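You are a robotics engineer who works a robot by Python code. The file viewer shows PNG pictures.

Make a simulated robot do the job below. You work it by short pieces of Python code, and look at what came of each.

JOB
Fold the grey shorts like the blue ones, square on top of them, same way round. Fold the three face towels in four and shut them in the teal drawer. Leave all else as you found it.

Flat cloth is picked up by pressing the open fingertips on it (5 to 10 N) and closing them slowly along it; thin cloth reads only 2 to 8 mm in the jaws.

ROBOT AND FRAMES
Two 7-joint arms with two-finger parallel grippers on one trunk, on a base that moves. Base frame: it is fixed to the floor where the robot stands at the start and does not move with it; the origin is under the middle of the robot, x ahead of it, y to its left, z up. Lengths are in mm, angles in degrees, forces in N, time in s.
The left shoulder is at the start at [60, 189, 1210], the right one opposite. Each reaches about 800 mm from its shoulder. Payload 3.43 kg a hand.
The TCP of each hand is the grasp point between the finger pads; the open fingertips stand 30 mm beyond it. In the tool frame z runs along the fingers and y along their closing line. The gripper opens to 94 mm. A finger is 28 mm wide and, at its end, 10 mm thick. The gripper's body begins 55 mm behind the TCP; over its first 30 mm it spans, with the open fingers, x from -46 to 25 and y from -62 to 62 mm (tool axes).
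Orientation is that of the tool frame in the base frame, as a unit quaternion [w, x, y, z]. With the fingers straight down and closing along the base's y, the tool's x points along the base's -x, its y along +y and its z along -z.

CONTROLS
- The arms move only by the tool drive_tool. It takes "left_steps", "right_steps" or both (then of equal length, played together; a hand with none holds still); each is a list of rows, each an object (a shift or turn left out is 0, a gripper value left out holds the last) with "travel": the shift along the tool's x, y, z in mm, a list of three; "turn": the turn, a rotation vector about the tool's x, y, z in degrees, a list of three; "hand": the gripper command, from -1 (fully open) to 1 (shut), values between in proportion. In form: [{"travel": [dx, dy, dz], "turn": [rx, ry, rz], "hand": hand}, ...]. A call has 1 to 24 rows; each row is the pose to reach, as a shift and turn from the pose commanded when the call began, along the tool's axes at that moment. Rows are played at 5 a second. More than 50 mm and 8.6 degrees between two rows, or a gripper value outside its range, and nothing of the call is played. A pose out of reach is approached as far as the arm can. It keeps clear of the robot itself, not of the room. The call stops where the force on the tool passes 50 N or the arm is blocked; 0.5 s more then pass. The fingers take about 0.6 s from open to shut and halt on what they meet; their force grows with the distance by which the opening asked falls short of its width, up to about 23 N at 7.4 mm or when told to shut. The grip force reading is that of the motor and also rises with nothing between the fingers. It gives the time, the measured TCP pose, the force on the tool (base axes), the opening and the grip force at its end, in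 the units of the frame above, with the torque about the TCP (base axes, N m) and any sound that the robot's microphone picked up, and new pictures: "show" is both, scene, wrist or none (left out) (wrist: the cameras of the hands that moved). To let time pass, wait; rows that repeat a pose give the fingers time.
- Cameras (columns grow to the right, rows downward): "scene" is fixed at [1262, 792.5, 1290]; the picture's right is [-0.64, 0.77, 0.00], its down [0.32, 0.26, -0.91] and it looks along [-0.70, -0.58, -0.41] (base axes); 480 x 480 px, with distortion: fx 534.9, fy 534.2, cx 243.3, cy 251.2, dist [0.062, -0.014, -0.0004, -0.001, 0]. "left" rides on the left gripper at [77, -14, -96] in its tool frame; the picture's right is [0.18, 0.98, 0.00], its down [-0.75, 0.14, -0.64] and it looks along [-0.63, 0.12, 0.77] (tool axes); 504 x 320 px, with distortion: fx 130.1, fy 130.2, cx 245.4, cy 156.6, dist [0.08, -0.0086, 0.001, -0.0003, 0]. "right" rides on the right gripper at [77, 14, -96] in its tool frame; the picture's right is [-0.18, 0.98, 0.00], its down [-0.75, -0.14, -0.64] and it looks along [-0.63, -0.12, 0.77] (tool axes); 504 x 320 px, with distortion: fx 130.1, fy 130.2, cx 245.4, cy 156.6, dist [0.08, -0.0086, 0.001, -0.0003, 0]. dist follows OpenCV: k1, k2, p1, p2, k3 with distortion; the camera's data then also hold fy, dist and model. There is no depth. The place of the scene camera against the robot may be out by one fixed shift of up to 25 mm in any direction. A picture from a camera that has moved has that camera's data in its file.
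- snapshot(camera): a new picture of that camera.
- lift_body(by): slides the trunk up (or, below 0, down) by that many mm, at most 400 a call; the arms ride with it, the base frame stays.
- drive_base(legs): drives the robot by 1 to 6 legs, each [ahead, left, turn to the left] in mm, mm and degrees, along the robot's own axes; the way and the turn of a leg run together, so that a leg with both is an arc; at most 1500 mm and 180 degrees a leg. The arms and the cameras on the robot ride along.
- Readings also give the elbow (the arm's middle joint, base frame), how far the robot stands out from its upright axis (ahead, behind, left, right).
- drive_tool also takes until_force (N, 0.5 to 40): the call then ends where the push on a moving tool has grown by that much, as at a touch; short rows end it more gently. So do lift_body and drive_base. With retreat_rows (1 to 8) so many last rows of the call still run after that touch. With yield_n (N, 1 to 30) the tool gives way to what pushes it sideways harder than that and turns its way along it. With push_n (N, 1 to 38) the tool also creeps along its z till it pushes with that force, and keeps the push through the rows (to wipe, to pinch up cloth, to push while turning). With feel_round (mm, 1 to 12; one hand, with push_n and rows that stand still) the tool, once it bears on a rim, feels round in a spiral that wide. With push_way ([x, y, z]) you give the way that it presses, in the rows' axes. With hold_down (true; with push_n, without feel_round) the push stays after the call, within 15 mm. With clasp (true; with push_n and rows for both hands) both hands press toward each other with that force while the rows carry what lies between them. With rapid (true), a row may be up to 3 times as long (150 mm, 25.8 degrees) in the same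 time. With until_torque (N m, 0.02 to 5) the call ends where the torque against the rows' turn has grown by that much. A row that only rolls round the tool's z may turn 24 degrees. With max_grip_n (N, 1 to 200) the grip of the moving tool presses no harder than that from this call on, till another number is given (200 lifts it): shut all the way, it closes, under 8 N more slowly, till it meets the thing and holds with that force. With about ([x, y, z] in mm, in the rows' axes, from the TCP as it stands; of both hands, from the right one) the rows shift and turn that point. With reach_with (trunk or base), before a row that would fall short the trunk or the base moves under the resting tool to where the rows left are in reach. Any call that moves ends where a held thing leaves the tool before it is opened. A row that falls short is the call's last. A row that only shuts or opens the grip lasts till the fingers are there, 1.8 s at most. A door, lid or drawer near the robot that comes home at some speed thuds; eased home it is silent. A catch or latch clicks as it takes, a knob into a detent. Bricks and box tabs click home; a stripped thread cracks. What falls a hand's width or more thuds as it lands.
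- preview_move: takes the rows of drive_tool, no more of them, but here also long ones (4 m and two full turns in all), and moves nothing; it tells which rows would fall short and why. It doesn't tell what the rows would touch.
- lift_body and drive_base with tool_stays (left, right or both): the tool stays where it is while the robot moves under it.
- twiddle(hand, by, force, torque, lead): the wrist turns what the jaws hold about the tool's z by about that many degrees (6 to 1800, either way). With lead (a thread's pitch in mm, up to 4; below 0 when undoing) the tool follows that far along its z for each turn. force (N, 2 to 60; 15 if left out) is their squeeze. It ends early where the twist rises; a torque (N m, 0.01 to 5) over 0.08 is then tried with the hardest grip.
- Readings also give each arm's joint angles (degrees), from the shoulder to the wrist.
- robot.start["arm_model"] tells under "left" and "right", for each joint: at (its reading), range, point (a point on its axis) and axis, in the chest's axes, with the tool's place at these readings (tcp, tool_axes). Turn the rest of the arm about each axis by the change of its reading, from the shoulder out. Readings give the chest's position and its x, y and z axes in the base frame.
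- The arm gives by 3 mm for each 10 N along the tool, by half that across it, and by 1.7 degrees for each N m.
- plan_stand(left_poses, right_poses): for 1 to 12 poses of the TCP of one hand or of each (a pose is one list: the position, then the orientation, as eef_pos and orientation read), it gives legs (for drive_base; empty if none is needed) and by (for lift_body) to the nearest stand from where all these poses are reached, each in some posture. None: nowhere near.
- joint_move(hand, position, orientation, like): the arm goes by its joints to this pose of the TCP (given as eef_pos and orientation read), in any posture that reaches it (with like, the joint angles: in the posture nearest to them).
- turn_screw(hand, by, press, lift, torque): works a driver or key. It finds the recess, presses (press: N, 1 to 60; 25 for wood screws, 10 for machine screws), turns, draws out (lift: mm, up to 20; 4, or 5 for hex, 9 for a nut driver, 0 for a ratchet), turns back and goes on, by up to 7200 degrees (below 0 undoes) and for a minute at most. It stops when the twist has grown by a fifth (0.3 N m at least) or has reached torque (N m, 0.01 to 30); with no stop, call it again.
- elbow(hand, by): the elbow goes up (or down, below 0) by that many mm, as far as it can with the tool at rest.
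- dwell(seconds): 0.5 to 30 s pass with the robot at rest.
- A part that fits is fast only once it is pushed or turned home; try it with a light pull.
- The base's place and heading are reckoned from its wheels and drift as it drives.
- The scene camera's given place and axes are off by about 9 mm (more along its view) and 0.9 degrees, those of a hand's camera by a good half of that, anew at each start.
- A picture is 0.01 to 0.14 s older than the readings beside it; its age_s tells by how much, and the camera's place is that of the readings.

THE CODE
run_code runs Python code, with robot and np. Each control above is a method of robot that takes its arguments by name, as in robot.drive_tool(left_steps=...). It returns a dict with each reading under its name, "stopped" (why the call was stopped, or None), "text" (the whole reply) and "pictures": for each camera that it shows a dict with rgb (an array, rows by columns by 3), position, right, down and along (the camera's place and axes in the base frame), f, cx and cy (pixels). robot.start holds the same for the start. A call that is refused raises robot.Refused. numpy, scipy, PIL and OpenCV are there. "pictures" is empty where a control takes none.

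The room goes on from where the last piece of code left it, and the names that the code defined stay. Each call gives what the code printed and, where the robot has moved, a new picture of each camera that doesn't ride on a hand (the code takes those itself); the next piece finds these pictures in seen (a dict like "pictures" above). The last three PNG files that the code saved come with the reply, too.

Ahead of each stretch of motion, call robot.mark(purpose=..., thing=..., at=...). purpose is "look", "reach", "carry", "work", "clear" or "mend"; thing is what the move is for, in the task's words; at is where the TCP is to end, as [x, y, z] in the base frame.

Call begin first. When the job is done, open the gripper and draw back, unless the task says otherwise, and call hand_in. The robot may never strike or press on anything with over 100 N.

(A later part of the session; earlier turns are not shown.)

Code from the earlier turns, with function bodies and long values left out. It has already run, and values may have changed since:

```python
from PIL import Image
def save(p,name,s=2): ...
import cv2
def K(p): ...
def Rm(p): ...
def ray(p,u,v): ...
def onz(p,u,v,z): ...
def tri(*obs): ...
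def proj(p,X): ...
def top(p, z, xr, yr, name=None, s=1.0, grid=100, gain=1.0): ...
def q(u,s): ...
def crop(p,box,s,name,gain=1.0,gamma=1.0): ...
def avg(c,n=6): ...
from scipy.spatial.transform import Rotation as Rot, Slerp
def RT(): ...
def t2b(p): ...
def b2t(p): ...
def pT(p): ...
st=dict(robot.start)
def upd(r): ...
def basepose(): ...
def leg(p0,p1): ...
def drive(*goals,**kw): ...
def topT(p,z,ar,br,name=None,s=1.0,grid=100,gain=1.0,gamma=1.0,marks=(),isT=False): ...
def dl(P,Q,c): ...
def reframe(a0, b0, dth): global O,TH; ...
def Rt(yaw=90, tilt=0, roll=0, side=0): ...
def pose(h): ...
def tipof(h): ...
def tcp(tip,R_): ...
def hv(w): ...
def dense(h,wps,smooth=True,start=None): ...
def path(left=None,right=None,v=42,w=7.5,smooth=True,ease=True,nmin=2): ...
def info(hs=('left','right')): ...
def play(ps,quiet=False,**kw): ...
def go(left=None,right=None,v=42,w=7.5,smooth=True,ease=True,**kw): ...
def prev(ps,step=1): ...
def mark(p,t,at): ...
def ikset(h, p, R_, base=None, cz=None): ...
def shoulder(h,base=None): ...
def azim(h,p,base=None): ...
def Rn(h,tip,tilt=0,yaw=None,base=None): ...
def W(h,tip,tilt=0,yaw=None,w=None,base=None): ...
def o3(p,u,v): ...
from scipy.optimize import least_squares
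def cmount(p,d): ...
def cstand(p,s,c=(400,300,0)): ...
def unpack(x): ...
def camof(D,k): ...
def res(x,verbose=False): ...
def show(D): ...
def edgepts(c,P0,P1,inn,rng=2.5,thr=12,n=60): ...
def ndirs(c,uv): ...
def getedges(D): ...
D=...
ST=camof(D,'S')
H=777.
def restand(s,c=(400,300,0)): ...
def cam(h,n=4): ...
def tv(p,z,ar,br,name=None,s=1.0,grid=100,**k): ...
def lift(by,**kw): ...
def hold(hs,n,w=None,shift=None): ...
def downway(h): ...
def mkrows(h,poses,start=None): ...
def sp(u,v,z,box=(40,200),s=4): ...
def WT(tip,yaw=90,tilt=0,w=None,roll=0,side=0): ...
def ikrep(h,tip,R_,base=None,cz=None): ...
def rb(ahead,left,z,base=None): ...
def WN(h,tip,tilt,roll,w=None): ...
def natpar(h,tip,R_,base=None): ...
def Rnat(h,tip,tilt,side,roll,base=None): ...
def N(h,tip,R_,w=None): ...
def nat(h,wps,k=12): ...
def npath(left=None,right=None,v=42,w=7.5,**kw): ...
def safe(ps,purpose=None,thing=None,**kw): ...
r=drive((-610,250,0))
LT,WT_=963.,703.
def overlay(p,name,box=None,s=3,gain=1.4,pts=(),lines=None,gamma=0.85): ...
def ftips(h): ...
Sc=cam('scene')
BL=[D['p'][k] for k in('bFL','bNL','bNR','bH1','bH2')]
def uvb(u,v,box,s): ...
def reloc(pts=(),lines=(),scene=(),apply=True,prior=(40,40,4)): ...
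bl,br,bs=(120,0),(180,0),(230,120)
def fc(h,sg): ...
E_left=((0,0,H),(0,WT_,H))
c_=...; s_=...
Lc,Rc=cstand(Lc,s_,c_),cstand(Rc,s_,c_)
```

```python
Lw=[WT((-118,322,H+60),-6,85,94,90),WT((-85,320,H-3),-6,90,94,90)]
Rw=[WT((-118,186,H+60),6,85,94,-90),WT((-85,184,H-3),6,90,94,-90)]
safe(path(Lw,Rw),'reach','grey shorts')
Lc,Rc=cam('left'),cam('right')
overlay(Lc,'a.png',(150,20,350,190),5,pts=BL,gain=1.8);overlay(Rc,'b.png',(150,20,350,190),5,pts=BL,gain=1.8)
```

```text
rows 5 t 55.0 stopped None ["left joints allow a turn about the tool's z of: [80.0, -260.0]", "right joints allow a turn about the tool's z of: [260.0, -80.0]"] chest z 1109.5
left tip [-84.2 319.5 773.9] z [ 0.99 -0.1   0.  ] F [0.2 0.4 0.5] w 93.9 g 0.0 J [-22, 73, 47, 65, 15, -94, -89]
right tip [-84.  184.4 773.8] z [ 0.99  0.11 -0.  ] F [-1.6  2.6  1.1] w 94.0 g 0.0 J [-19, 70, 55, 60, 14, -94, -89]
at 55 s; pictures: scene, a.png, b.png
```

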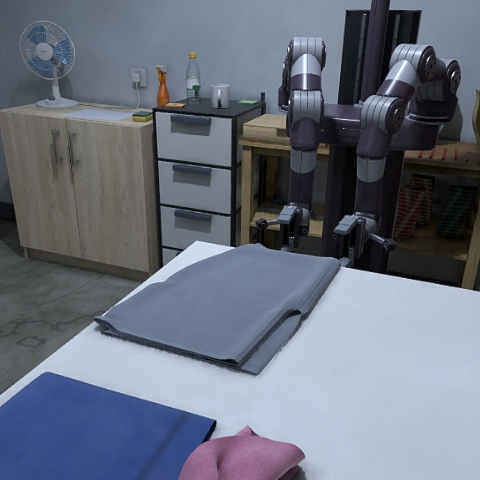

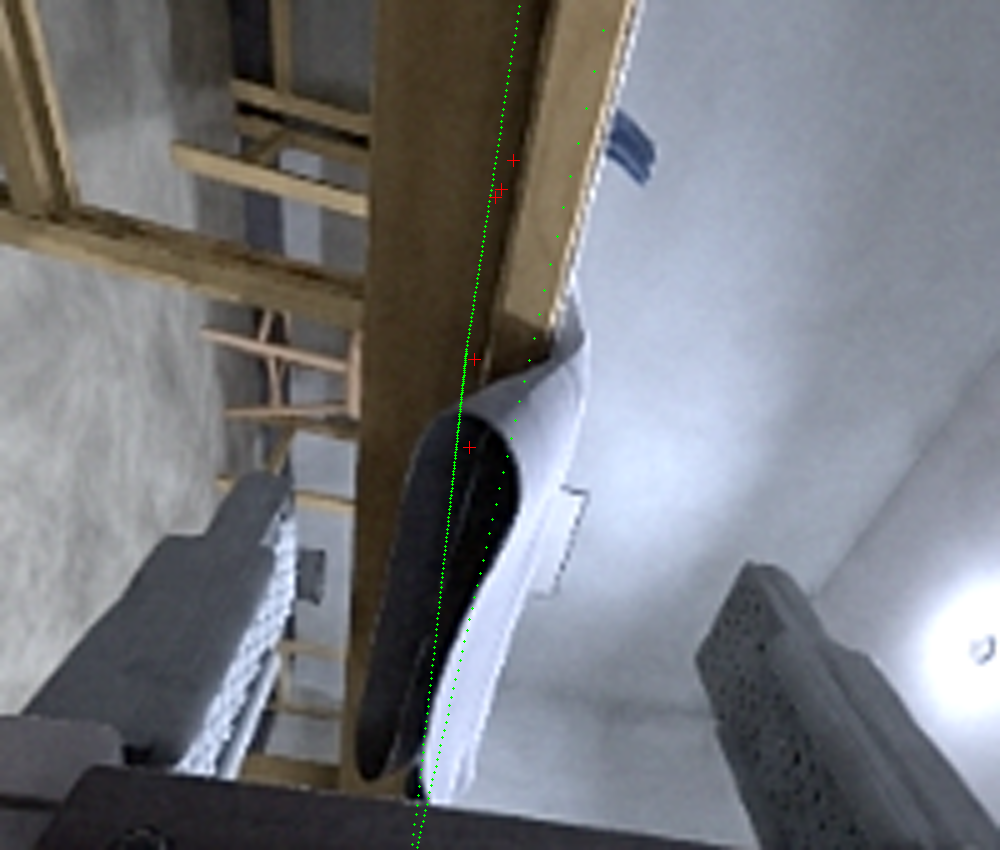

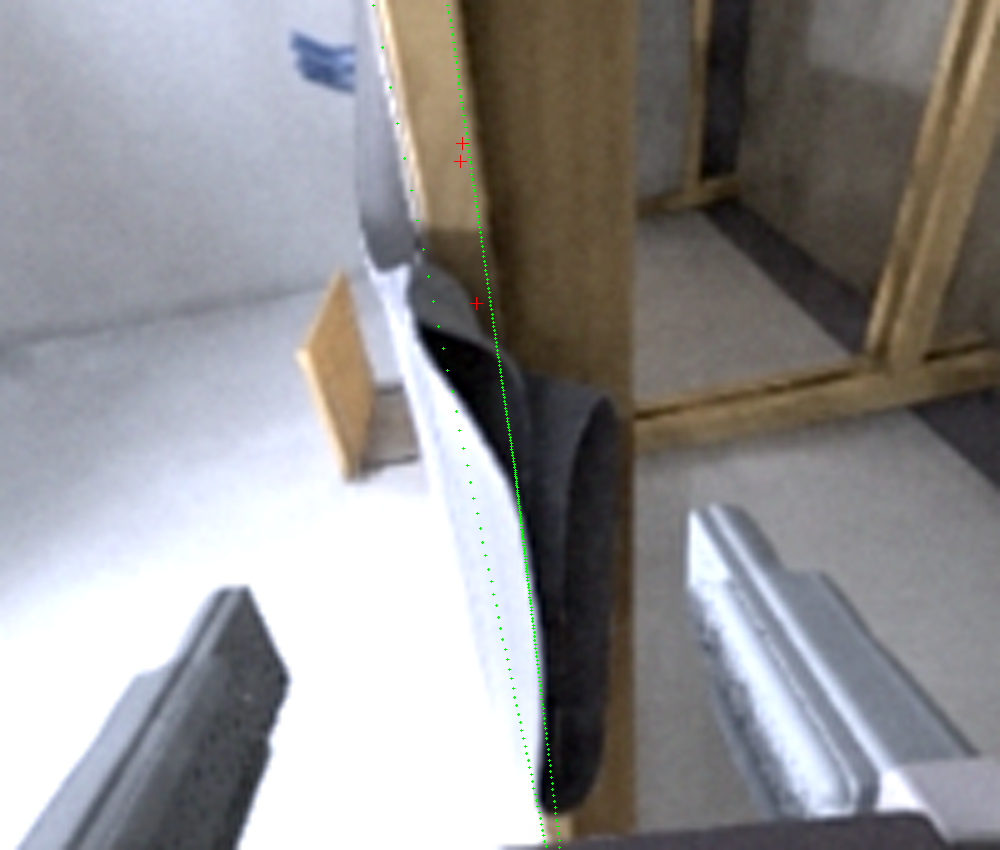

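```python
def ona(p,uv,a):
    o,d=ray(p,*uv); return (o+d*(a-o[0])/d[0]).round(0)
bx=(150,20)
print('lower corner',ona(Rc,uvb(605,395,bx,5),-36),'upper',ona(Rc,uvb(420,322,bx,5),-42),'fold',ona(Lc,uvb(465,413,bx,5),-43), ona(Lc,uvb(372,778,bx,5),-36))
print('edge L',ona(Lc,uvb(590,180,bx,5),0),'edge R',ona(Rc,uvb(398,120,bx,5),0))
print(tri((Rc,*uvb(605,395,bx,5)),(Lc,*uvb(372,778,bx,5))),tri((Rc,*uvb(560,812,bx,5)),(Lc,*uvb(465,413,bx,5))))
```

```text
lower corner [-36. 166. 737.] upper [-42. 140. 777.] fold [-43. 337. 760.] [-36. 169. 747.]
edge L [  0. 378. 782.] edge R [  0. 112. 777.]
(array([-34.7, 166.3, 741.8]), [5.4, 5.4]) (array([-43.4, 337.1, 761.9]), [2.0, 2.0])
at 55 s; pictures: none, as the robot has not moved
```

```python
Lw=[WT((-9,317,H+0),-6,90,94,90)]
Rw=[WT((-9,188,H-6),6,90,94,-90)]
ps=path(Lw,Rw,v=25)
for h,w_,dz in(('left',Lw,10),('right',Rw,10)):
    for t in(0.25,0.5,0.75,1,1): ps[h].append((w_[0][0]+[0,0,dz*t],w_[0][1],-1+2*t))
safe(ps,'work','grey shorts')
Lc,Rc=cam('left'),cam('right')
overlay(Lc,'a.png',(150,20,350,190),5,gain=1.8,lines=[]);overlay(Rc,'b.png',(150,20,350,190),5,gain=1.8,lines=[])
```

```text
rows 9 t 57.3 stopped None ["left joints allow a turn about the tool's z of: [80.0, -260.0]", "right joints allow a turn about the tool's z of: [260.0, -80.0]"] chest z 1109.5
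left tip [ -9.1 316.8 787. ] z [ 0.99 -0.11 -0.  ] F [ 0.   0.4 -0.6] w 7.4 g 11.1 J [-18, 76, 39, 58, 11, -82, -91]
right tip [ -8.9 187.6 781. ] z [0.99 0.11 0.  ] F [-2.   2.9  1. ] w 9.5 g 23.2 J [-15, 74, 45, 52, 10, -82, -92]
at 57 s; pictures: scene, a.png, b.png
```

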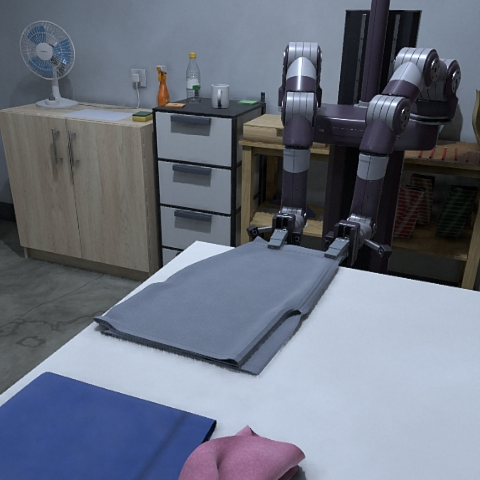

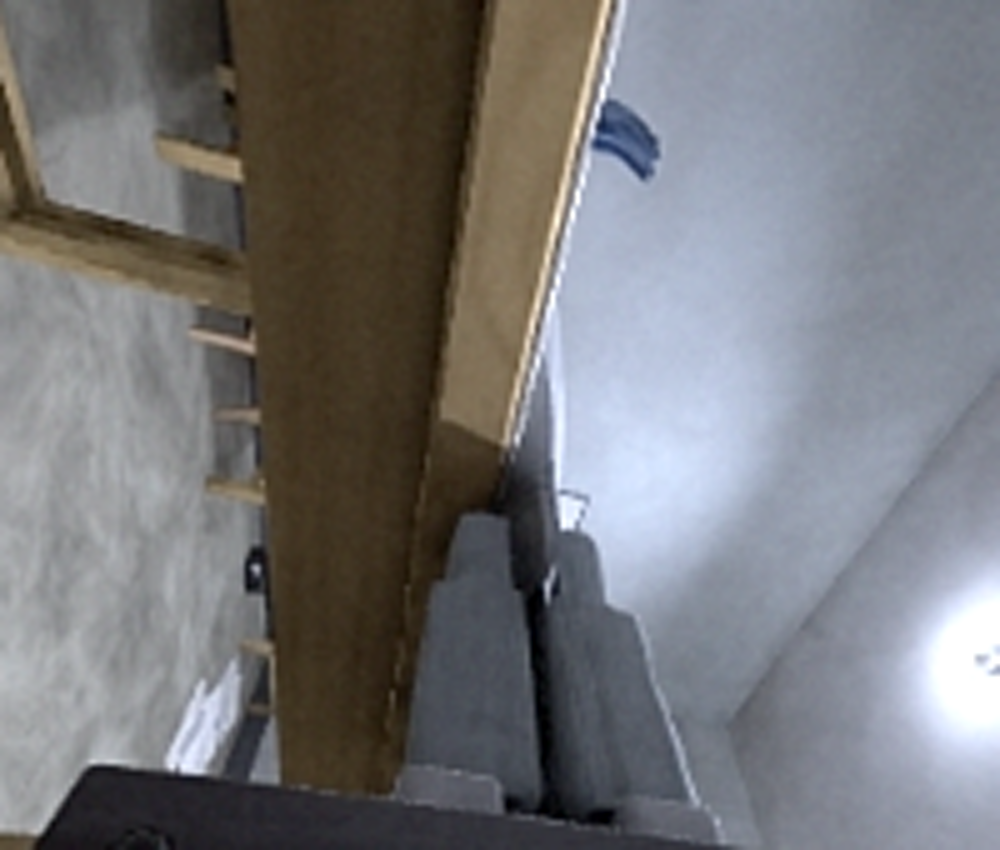

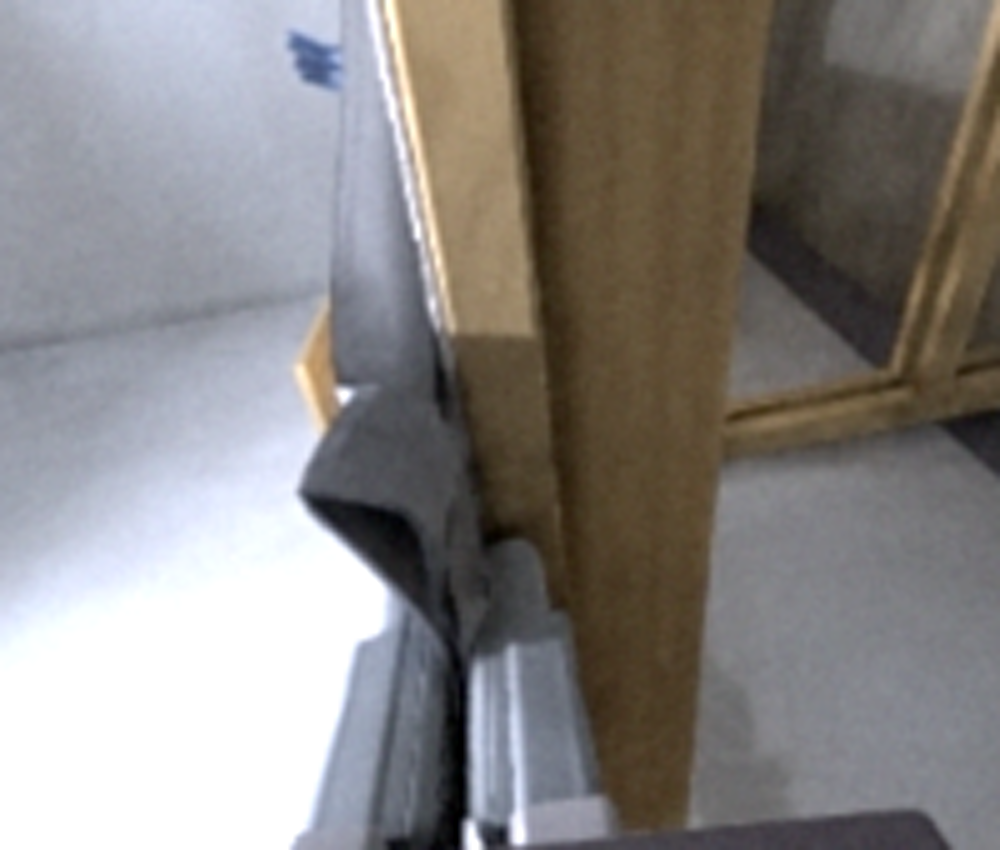

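```python
def Rcl(h,tip,tilt,side,line,base=None):
    R0=Rnat(h,tip,tilt,side,0,base); z=R0.apply([0,0,1]); x=np.array(line,float)*(1 if h=='left' else -1); x-=z*(x@z); x/=np.linalg.norm(x)
    return Rot.from_matrix(np.c_[x,np.cross(z,x),z])
for bb in(-300,-240,-180):
  B=(635,bb,90); print('base',bb)
  for cz in(1300,1410):
    for nm,b_,z_,tl in(('hang',235,H+490,(40,25)),('turn',25,H+280,(15,0)),('end',280,H+55,(0,-10,-20))):
        for t in tl:
            tip=(572,b_,z_); print('  ',cz,nm,t,ikrep('left',tip,Rcl('left',tip,t,0,(-1,0,0),B),B,cz))
```

```text
base -300
   1300 hang 40 j1 -15 j2 -18..27 j5 -0..-0 j6 8..22 j7 79..79
   1300 hang 25 j1 -15 j2 -14..33 j5 -0..0 j6 34..54 j7 76..76
   1300 turn 15 j1 -25 j2 -18..30 j5 -0..0 j6 -14..7 j7 65..65
   1300 turn 0 j1 -25 j2 -18..45 j5 -0..0 j6 12..35 j7 65..65
   1300 end 0 j1 -14 j2 96..111 j5 -0..0 j6 48..52 j7 76..76
   1300 end -10 out of reach
   1300 end -20 out of reach
   1410 hang 40 j1 -15 j2 -18..42 j5 -0..0 j6 -13..10 j7 79..79
   1410 hang 25 j1 -15 j2 -12..44 j5 -0..-0 j6 14..42 j7 76..76
   1410 turn 15 j1 -25 j2 -6..63 j5 0..0 j6 -34..-3 j7 65..65
   1410 turn 0 j1 -25 j2 -2..68 j5 -0..0 j6 -5..24 j7 65..65
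   1410 end 0 out of reach
   1410 end -10 out of reach
   1410 end -20 out of reach
base -240
   1300 hang 40 j1 -17 j2 -18..18 j5 -0..-0 j6 5..13 j7 77..77
   1300 hang 25 j1 -17 j2 -18..22 j5 0..0 j6 30..41 j7 75..75
   1300 turn 15 j1 -32 j2 -18..15 j5 0..0 j6 -20..-2 j7 59..59
   1300 turn 0 j1 -32 j2 -18..30 j5 -0..0 j6 4..24 j7 58..58
   1300 end 0 j1 -15 j2 70..99 j5 -0..0 j6 27..40 j7 75..75
   1300 end -10 j1 -15 j2 88..106 j5 -0..0 j6 50..54 j7 75..75
   1300 end -20 out of reach
   1410 hang 40 j1 -17 j2 -18..33 j5 0..0 j6 -20..-3 j7 77..77
   1410 hang 25 j1 -17 j2 -18..36 j5 0..0 j6 7..26 j7 75..75
   1410 turn 15 j1 -32 j2 -12..57 j5 0..0 j6 -47..-12 j7 59..59
   1410 turn 0 j1 -32 j2 -8..62 j5 -0..0 j6 -16..14 j7 58..58
   1410 end 0 j1 -15 j2 112..126 j5 -0..0 j6 38..40 j7 75..75
   1410 end -10 out of reach
   1410 end -20 out of reach
base -180
   1300 hang 40 j1 -20 j2 -18..3 j5 -0..0 j6 3..7 j7 75..75
   1300 hang 25 j1 -20 j2 -18..14 j5 -0..0 j6 27..33 j7 72..72
   1300 turn 15 j1 -41 j2 -18..0 j5 0..0 j6 -22..-11 j7 50..50
   1300 turn 0 j1 -41 j2 -18..16 j5 -0..0 j6 -2..16 j7 49..49
   1300 end 0 j1 -17 j2 56..93 j5 -0..0 j6 14..30 j7 73..73
   1300 end -10 j1 -17 j2 68..98 j5 -0..0 j6 33..44 j7 73..73
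   1300 end -20 j1 -17 j2 93..104 j5 -0..0 j6 54..55 j7 74..74
   1410 hang 40 j1 -20 j2 -18..15 j5 0..0 j6 -26..-13 j7 75..75
   1410 hang 25 j1 -20 j2 -18..27 j5 -0..0 j6 2..15 j7 72..72
   1410 turn 15 j1 -41 j2 -14..54 j5 0..0 j6 -58..-21 j7 50..50
   1410 turn 0 j1 -41 j2 -14..56 j5 -0..0 j6 -28..7 j7 49..49
   1410 end 0 j1 -17 j2 88..114 j5 -0..0 j6 17..27 j7 73..73
   1410 end -10 j1 -17 j2 105..122 j5 -0..0 j6 40..44 j7 73..73
   1410 end -20 out of reach
at 57 s; pictures: none, as the robot has not moved
```

```python
mark('carry','grey shorts',(-39,185,H+205))
lift(200)
bp=basepose(); line=np.array([0,1.,0])
def NC(h,tip,tilt,side,line,w=None): return N(h,np.array(tip,float),Rcl(h,np.array(tip,float),tilt,side,line),w)
zl=H+492
Lw=[NC('left',(-10,317,H+300),72,3,line),NC('left',(-40,317,H+440),48,0,line),NC('left',(-110,317,zl+6),27,0,line)]
Rw=[NC('right',(-10,188,H+294),72,-2,line),NC('right',(-40,188,H+434),48,0,line),NC('right',(-110,188,zl),27,0,line)]
print(natpar('left',tipof('left'),pose('left')[1]),natpar('right',tipof('right'),pose('right')[1]))
safe(npath(Lw,Rw,v=30,w=6),'carry','grey shorts')
```

```text
lift 200 None chest z 1302.4
(np.float64(89.74746750869303), np.float64(6.048307098600875), np.float64(89.76854707894101)) (np.float64(89.88718346801011), np.float64(-6.253184297111379), np.float64(-89.96397546116467))
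rows 13 t 65.1 stopped None ["left joints allow a turn about the tool's z of: [90.0, -240.0]", "right joints allow a turn about the tool's z of: [250.0, -90.0]"] chest z 1303.0
left tip [-113.4  316.7 1275.3] z [ 0.44 -0.11 -0.89] F [ 0.3 -0.4 -1. ] w 7.3 g 11.4 J [-17, 16, 3, 102, -1, 32, -75]
right tip [-110.6  187.1 1268.8] z [ 0.44  0.12 -0.89] F [-0.2  1.9 -1.5] w 9.3 g 22.9 J [-13, 11, 12, 99, 0, 31, -77]
at 65 s; pictures: scene
```

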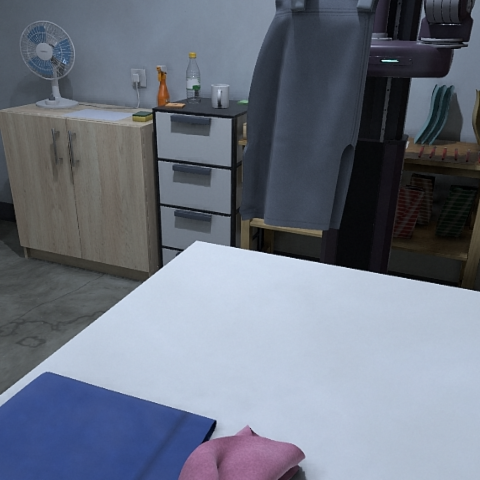

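```python
Sc=cam('scene');overlay(Sc,'a.png',(200,0,420,260),4,pts=ftips('left')+ftips('right'),gain=1.8)
Lc,Rc=cam('left'),cam('right')
overlay(Lc,'b.png',(100,0,400,200),4,gain=1.8,lines=[]);overlay(Rc,'c.png',(100,0,400,200),4,gain=1.8,lines=[])
```

```text
at 69 s; pictures: a.png, b.png, c.png
```

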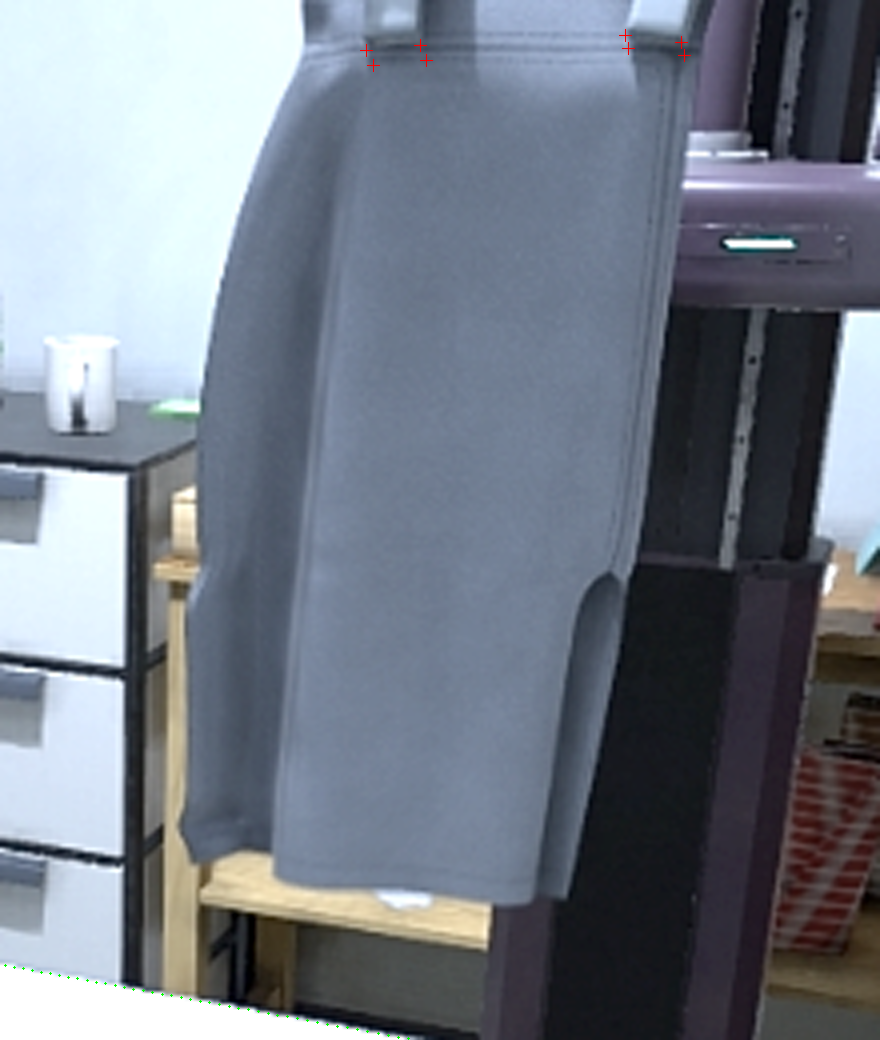

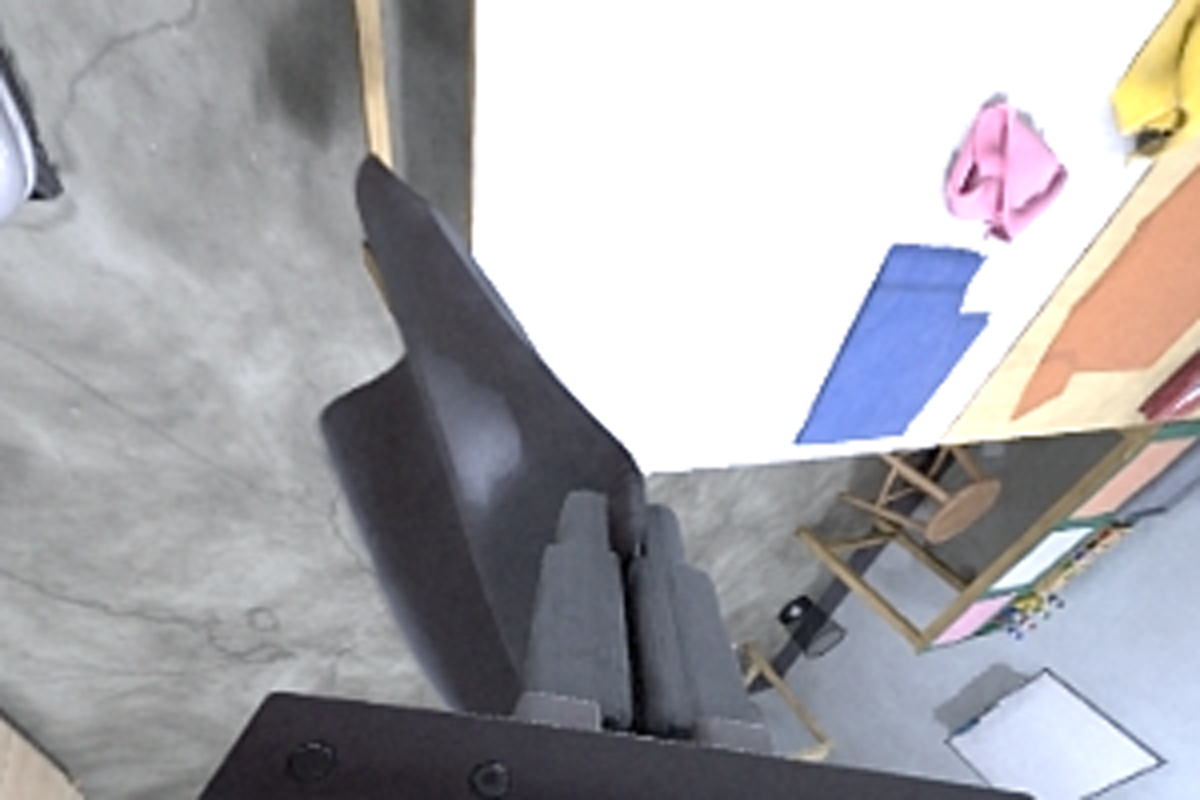

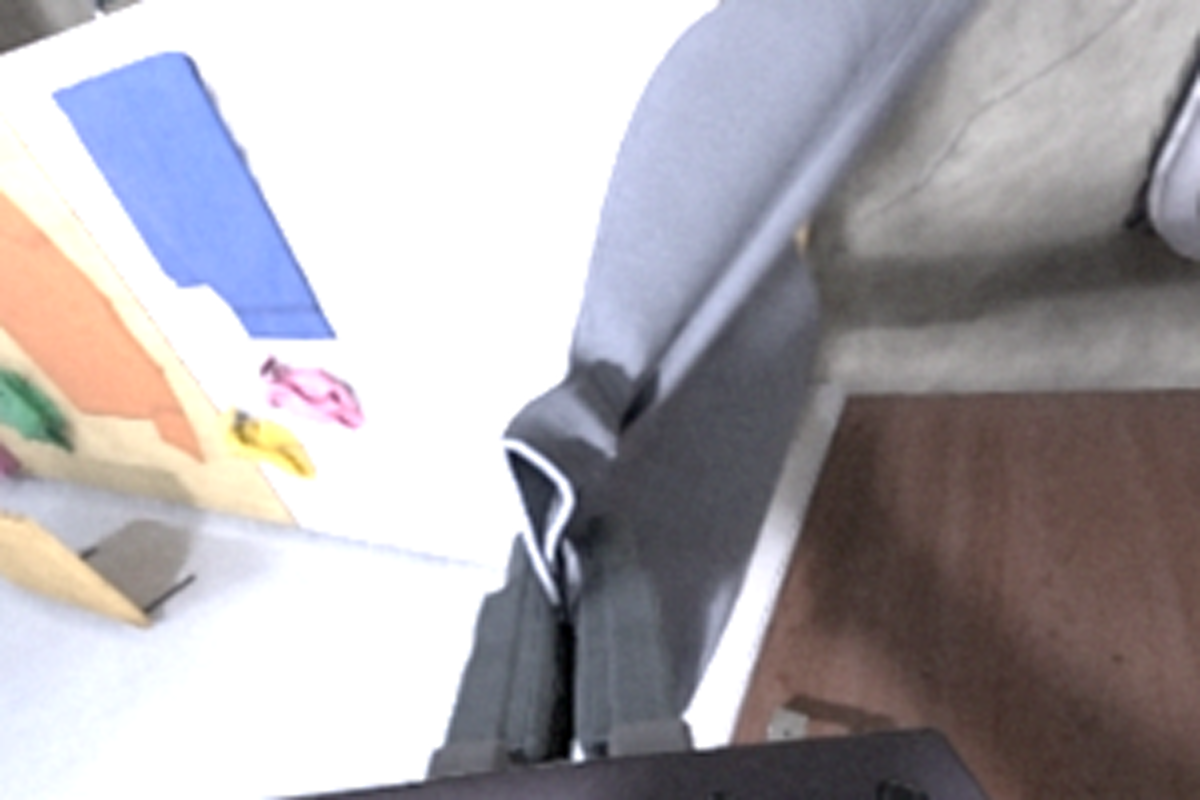

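```python
bs=(200,0)
for nm,u,v in(('low inner',567,897),('top inner',535,902),('mid',400,890),('bend',275,875),('flap a',235,850),('flap b',195,862),('flap end',182,828),('crotch',612,575)):
    print(nm,'a=-100:',ona(Sc,uvb(u,v,bs,4),-100),' z=835:',onz(Sc,*uvb(u,v,bs,4),835).round(0))
bl=(100,0)
for nm,u,v in(('L inner',372,155),('L 1',365,245),('L bend',405,355),('L flap',322,412)): print(nm,onz(Lc,*uvb(u,v,bl,4),835).round(0))
for nm,u,v in(('R1',800,245),('R2',720,10),('R3',975,5)): print(nm,onz(Rc,*uvb(u,v,bl,4),835).round(0))
save(Rc,'a.png',2)
```

```text
low inner a=-100: [-100.  321.  836.]  z=835: [-101.  321.  835.]
top inner a=-100: [-100.  303.  830.]  z=835: [-86. 306. 835.]
mid a=-100: [-100.  223.  824.]  z=835: [-72. 230. 835.]
bend a=-100: [-100.  144.  821.]  z=835: [-65. 156. 835.]
flap a a=-100: [-100.  118.  833.]  z=835: [-95. 120. 835.]
flap b a=-100: [-100.   93.  821.]  z=835: [-65. 106. 835.]
flap end a=-100: [-100.   84.  842.]  z=835: [-118.   77.  835.]
crotch a=-100: [-100.  327. 1021.]  z=835: [-934.  177.  835.]
L inner [-90. 319. 835.]
L 1 [-102.  266.  835.]
L bend [-78. 186. 835.]
L flap [-157.  131.  835.]
R1 [-94. 229. 835.]
R2 [-27. 101. 835.]
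R3 [-173.  129.  835.]
at 69 s; pictures: a.png
```

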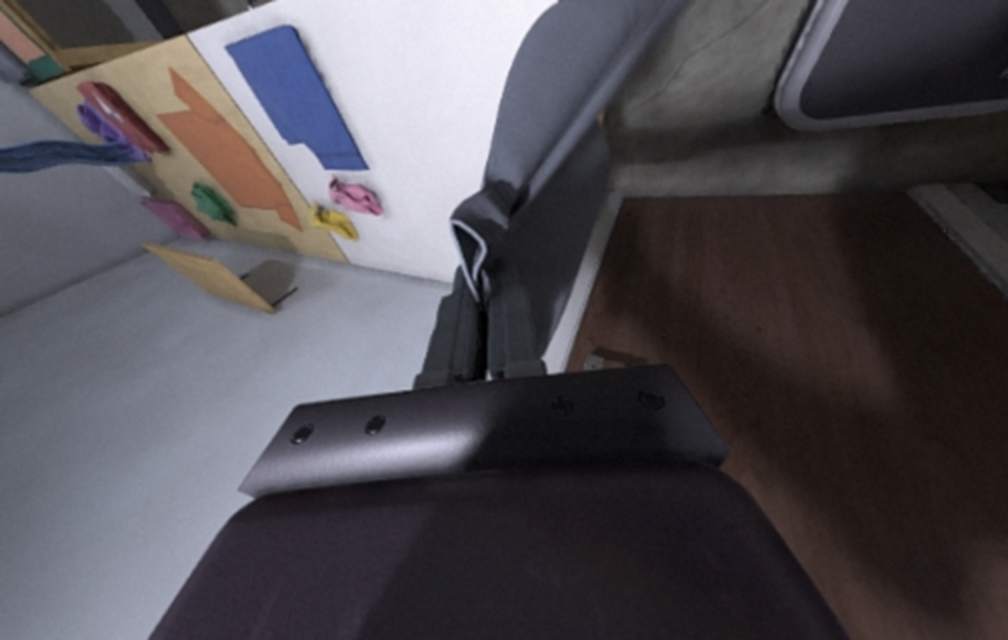

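```python
r=lift(105,tool_stays='both'); info()
Lw=[NC('left',(-205,317,zl+6),0,0,line)]
Rw=[NC('right',(-205,188,zl),0,0,line)]
safe(npath(Lw,Rw,v=18,w=4.5),'carry','grey shorts')
Sc=cam('scene');overlay(Sc,'a.png',(200,0,420,260),4,pts=ftips('left')+ftips('right'),gain=1.8)
Lc,Rc=cam('left'),cam('right')
overlay(Lc,'b.png',(100,0,400,200),4,gain=1.8,lines=[]);overlay(Rc,'c.png',(100,0,400,200),4,gain=1.8,lines=[])
```

```text
lift 105 None chest z 1407.0
left tip [-113.   316.8 1274.9] z [ 0.44 -0.11 -0.89] F [ 0.2 -0.2 -1.1] w 7.3 g 11.2 J [-17, 24, 9, 107, -2, 13, -74]
right tip [-110.9  187.5 1268.1] z [ 0.44  0.12 -0.89] F [-0.7  1.5 -1.2] w 9.3 g 23.0 J [-13, 18, 18, 103, 0, 12, -77]
rows 7 t 75.9 stopped None ["left joints allow a turn about the tool's z of: [100.0, -240.0]", "right joints allow a turn about the tool's z of: [240.0, -100.0]"] chest z 1407.0
left tip [-204.8  316.9 1275.9] z [ 0. -0. -1.] F [ 0.5 -0.5 -0.4] w 7.4 g 11.2 J [-20, 25, 5, 103, 0, 47, -71]
right tip [-205.1  187.6 1270.2] z [ 0.    0.01 -1.  ] F [ 0.2  0.4 -1.8] w 9.2 g 23.3 J [-17, 20, 13, 101, 0, 46, -72]
at 77 s; pictures: scene, a.png, b.png, c.png
```

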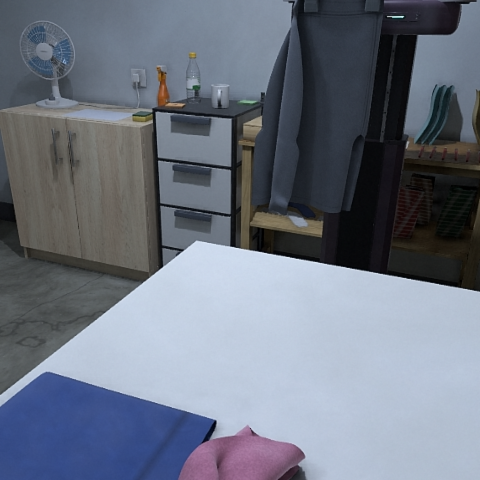

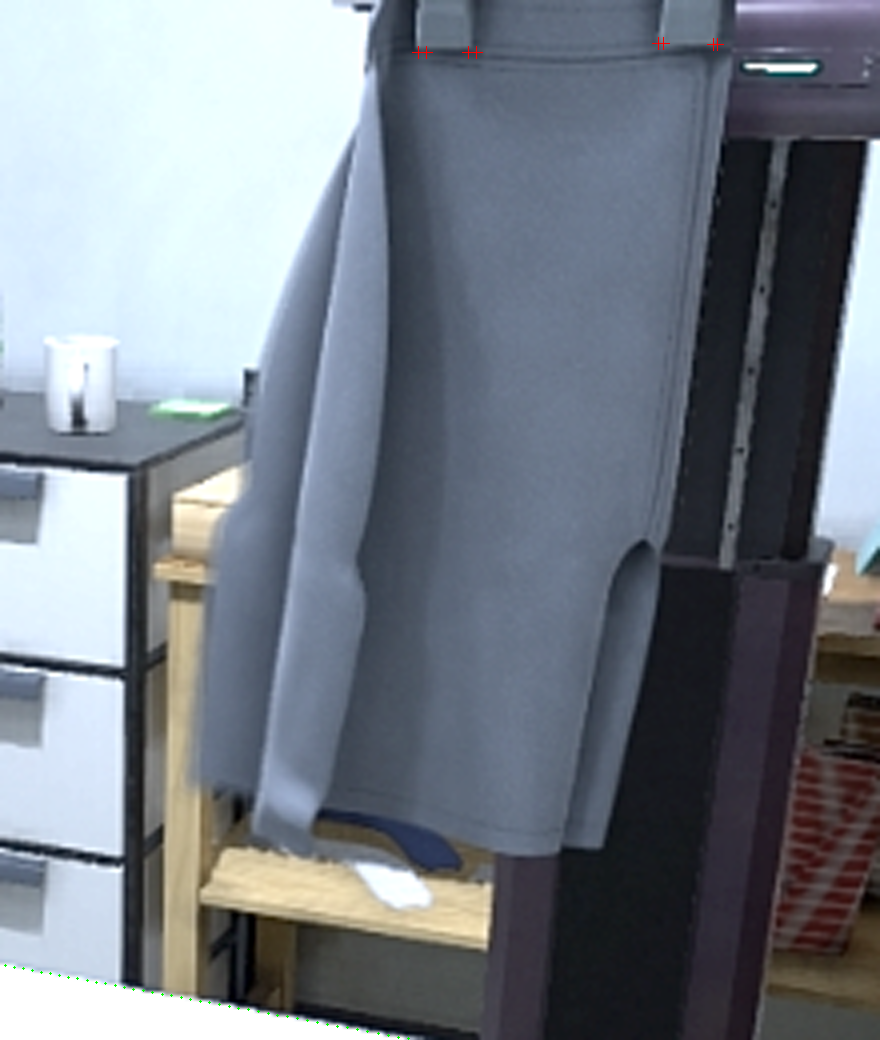

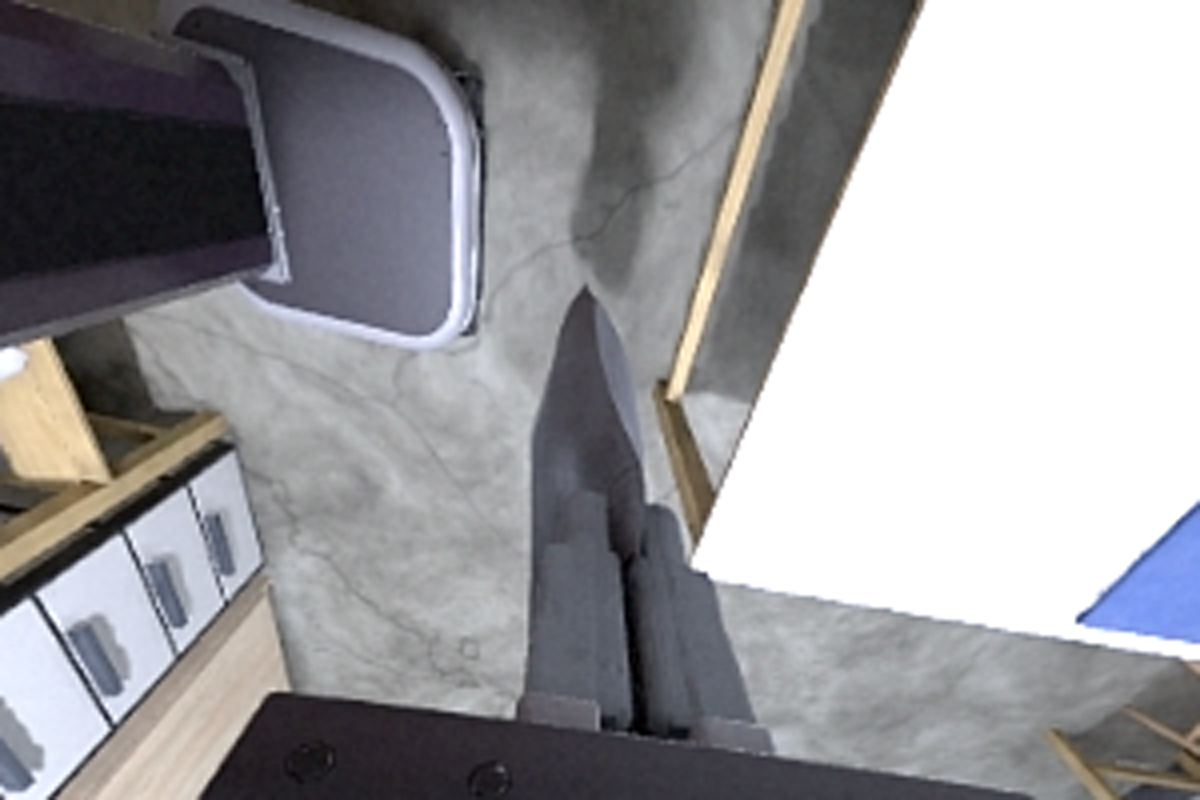

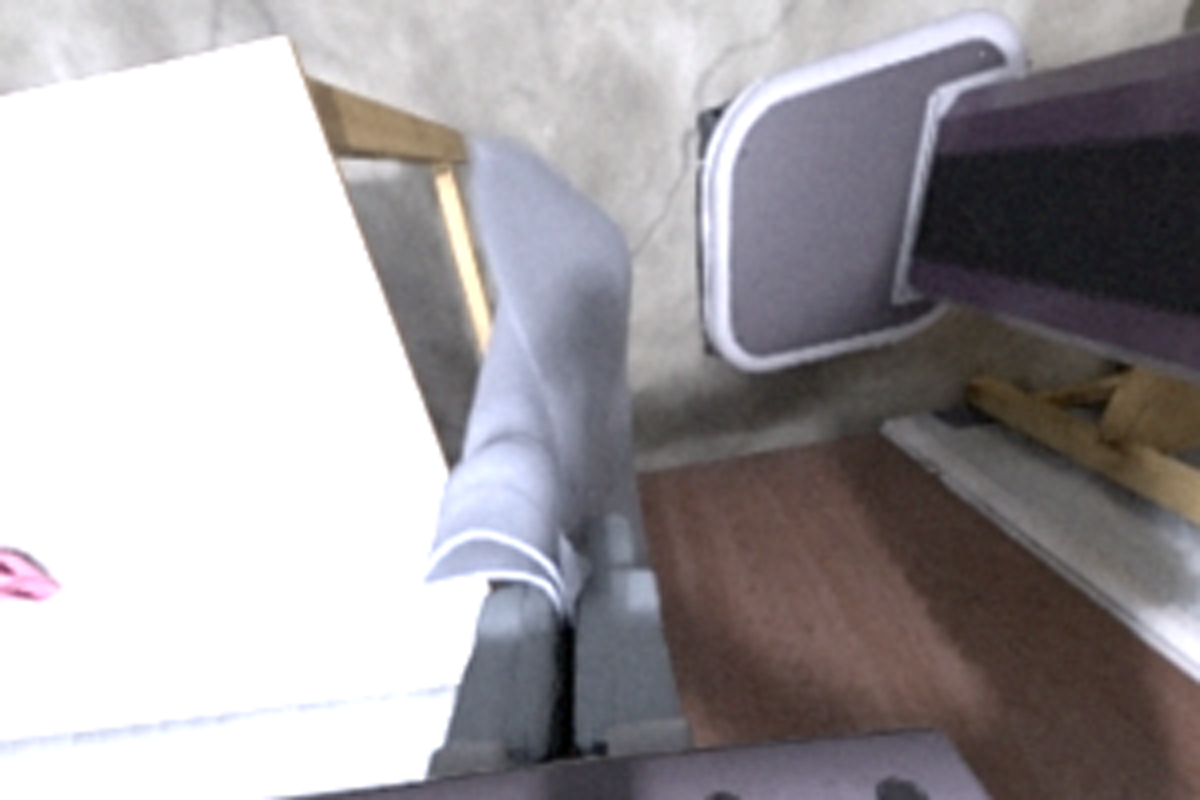

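```python
Sc=cam('scene');overlay(Sc,'a.png',(200,0,420,260),3,gain=1.8,lines=[])
Lw=[NC('left',(-205,317,zl+6),13,0,line)]
Rw=[NC('right',(-205,188,zl),13,0,line)]
safe(npath(Lw,Rw,v=18,w=3.5),'carry','grey shorts')
Sc=cam('scene');Sc=cam('scene');overlay(Sc,'b.png',(200,0,420,260),4,gain=1.8,lines=[])
Lc,Rc=cam('left'),cam('right')
overlay(Rc,'c.png',(100,0,400,200),4,gain=1.4,lines=[])
```

```text
rows 5 t 82.0 stopped None ["left joints allow a turn about the tool's z of: [100.0, -240.0]", "right joints allow a turn about the tool's z of: [240.0, -100.0]"] chest z 1406.9
left tip [-205.1  316.7 1274.6] z [ 0.21 -0.07 -0.97] F [ 0.3  0.  -0.4] w 7.3 g 11.0 J [-20, 17, 9, 114, 0, 27, -72]
right tip [-204.9  188.  1268.6] z [ 0.21  0.07 -0.98] F [ 0.1  0.7 -1.4] w 9.2 g 22.9 J [-17, 11, 18, 111, 0, 27, -72]
at 83 s; pictures: scene, a.png, b.png, c.png
```

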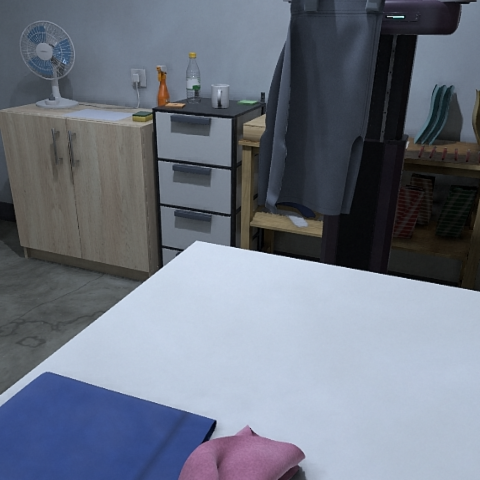

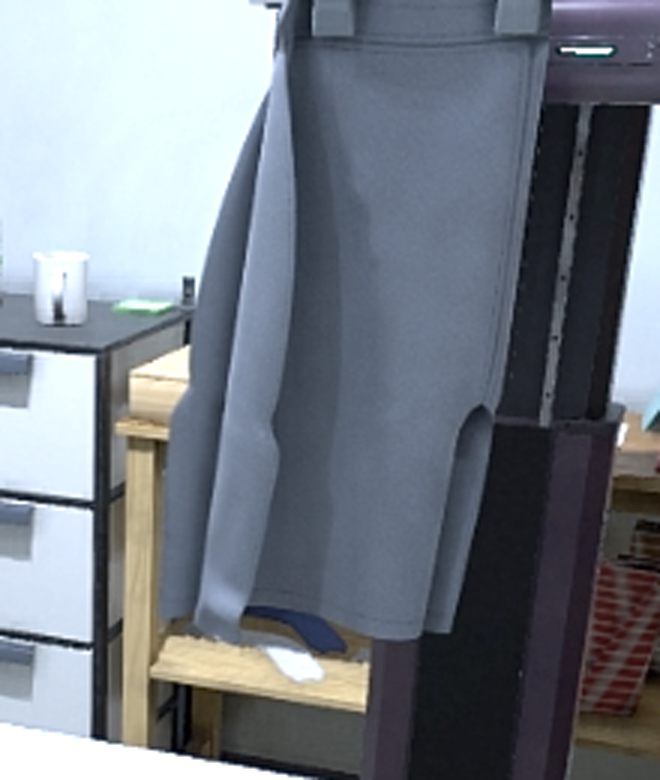

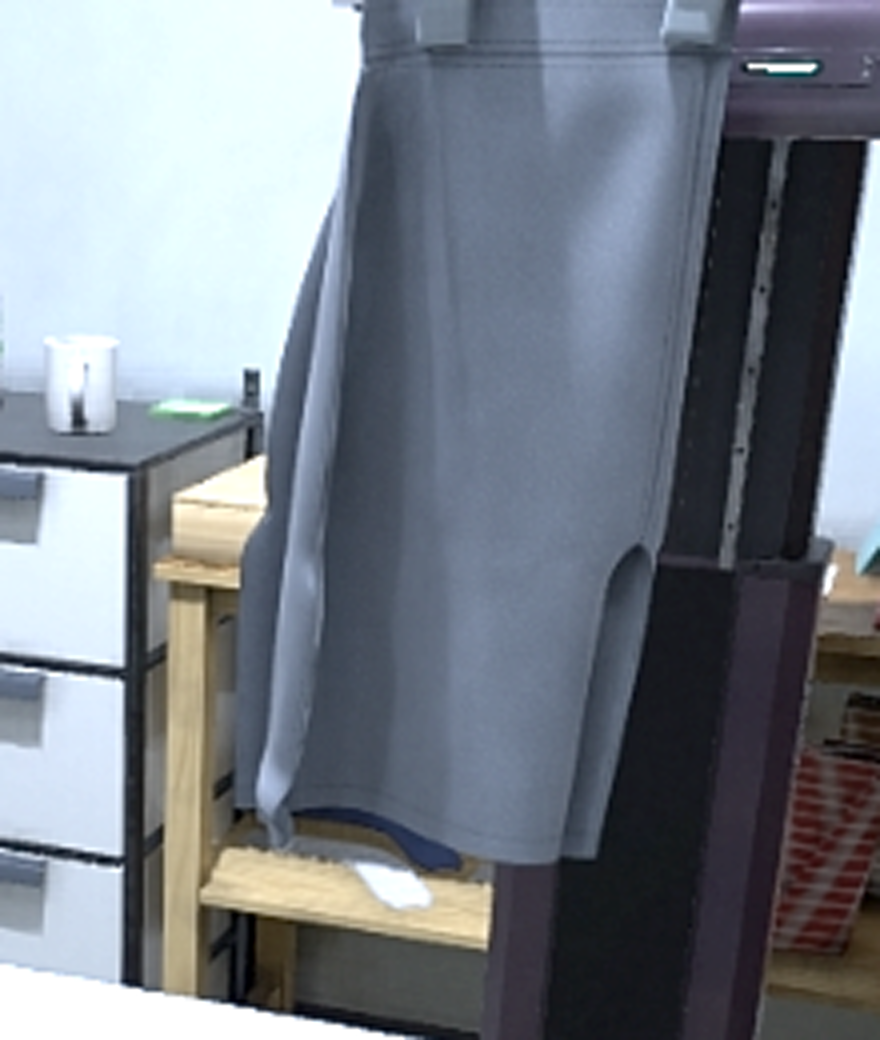

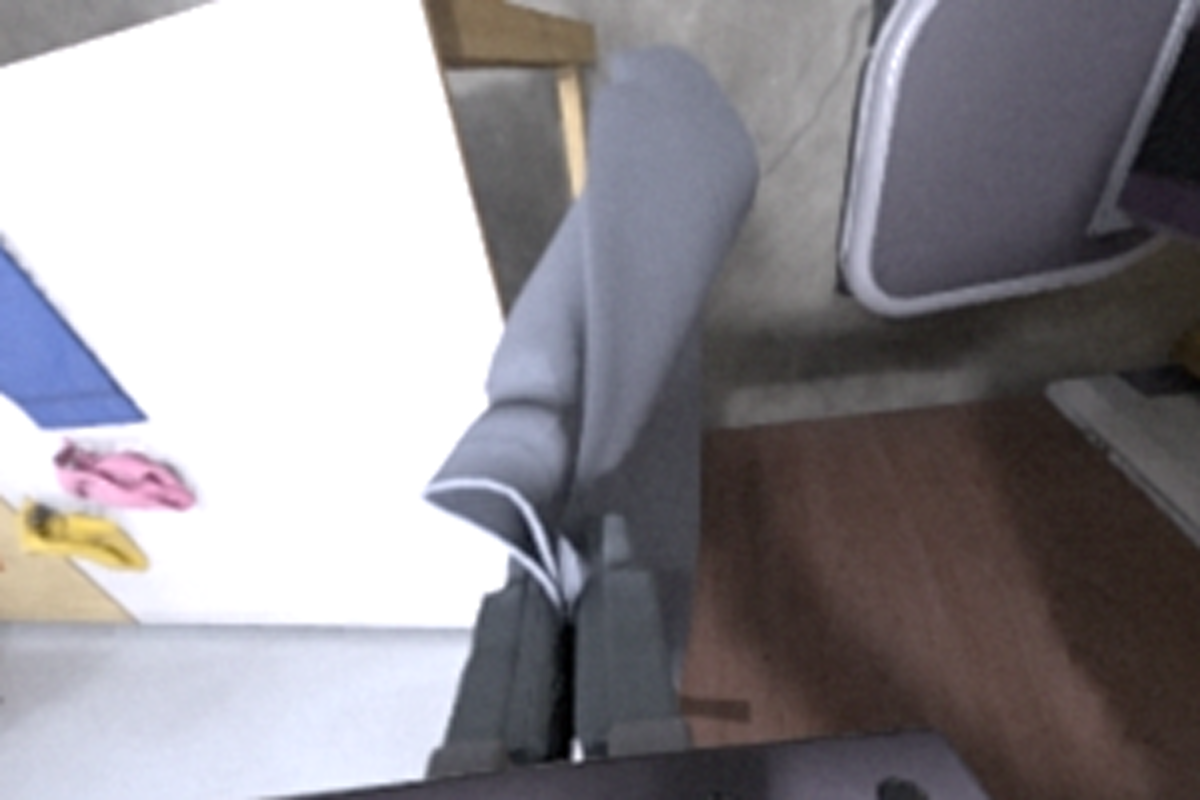

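```python
mark('carry','grey shorts',(690,15,zl+30))
r=drive((-145,-342,45.5),(625,-420,90)); print(r['text'][-40:]); info()
Lc,Rc,Sc=cam('left'),cam('right'),cam('scene')
overlay(Lc,'a.png',(0,0,504,260),3,pts=BL,gain=1.2);overlay(Rc,'b.png',(0,0,504,260),3,pts=BL,gain=1.2)
```

```text
legs [[ 227.5 -760.1   44.6]
 [ 225.  -761.2   44.5]] stopped None base [ 621.7 -444.2   87.6]
0.2644, -0.001], [-0.0012, 0.0009, 1.0]]
left tip [ 583.8   -9.1 1274.9] z [ 0.09  0.21 -0.97] F [ 0.1  0.3 -0.2] w 7.4 g 11.5 J [-20, 16, 9, 114, 0, 27, -72]
right tip [ 712.1  -16.4 1269.5] z [-0.05  0.21 -0.98] F [-0.8  0.5 -1.8] w 9.1 g 23.1 J [-17, 11, 18, 111, 0, 27, -71]
at 93 s; pictures: scene, a.png, b.png
```

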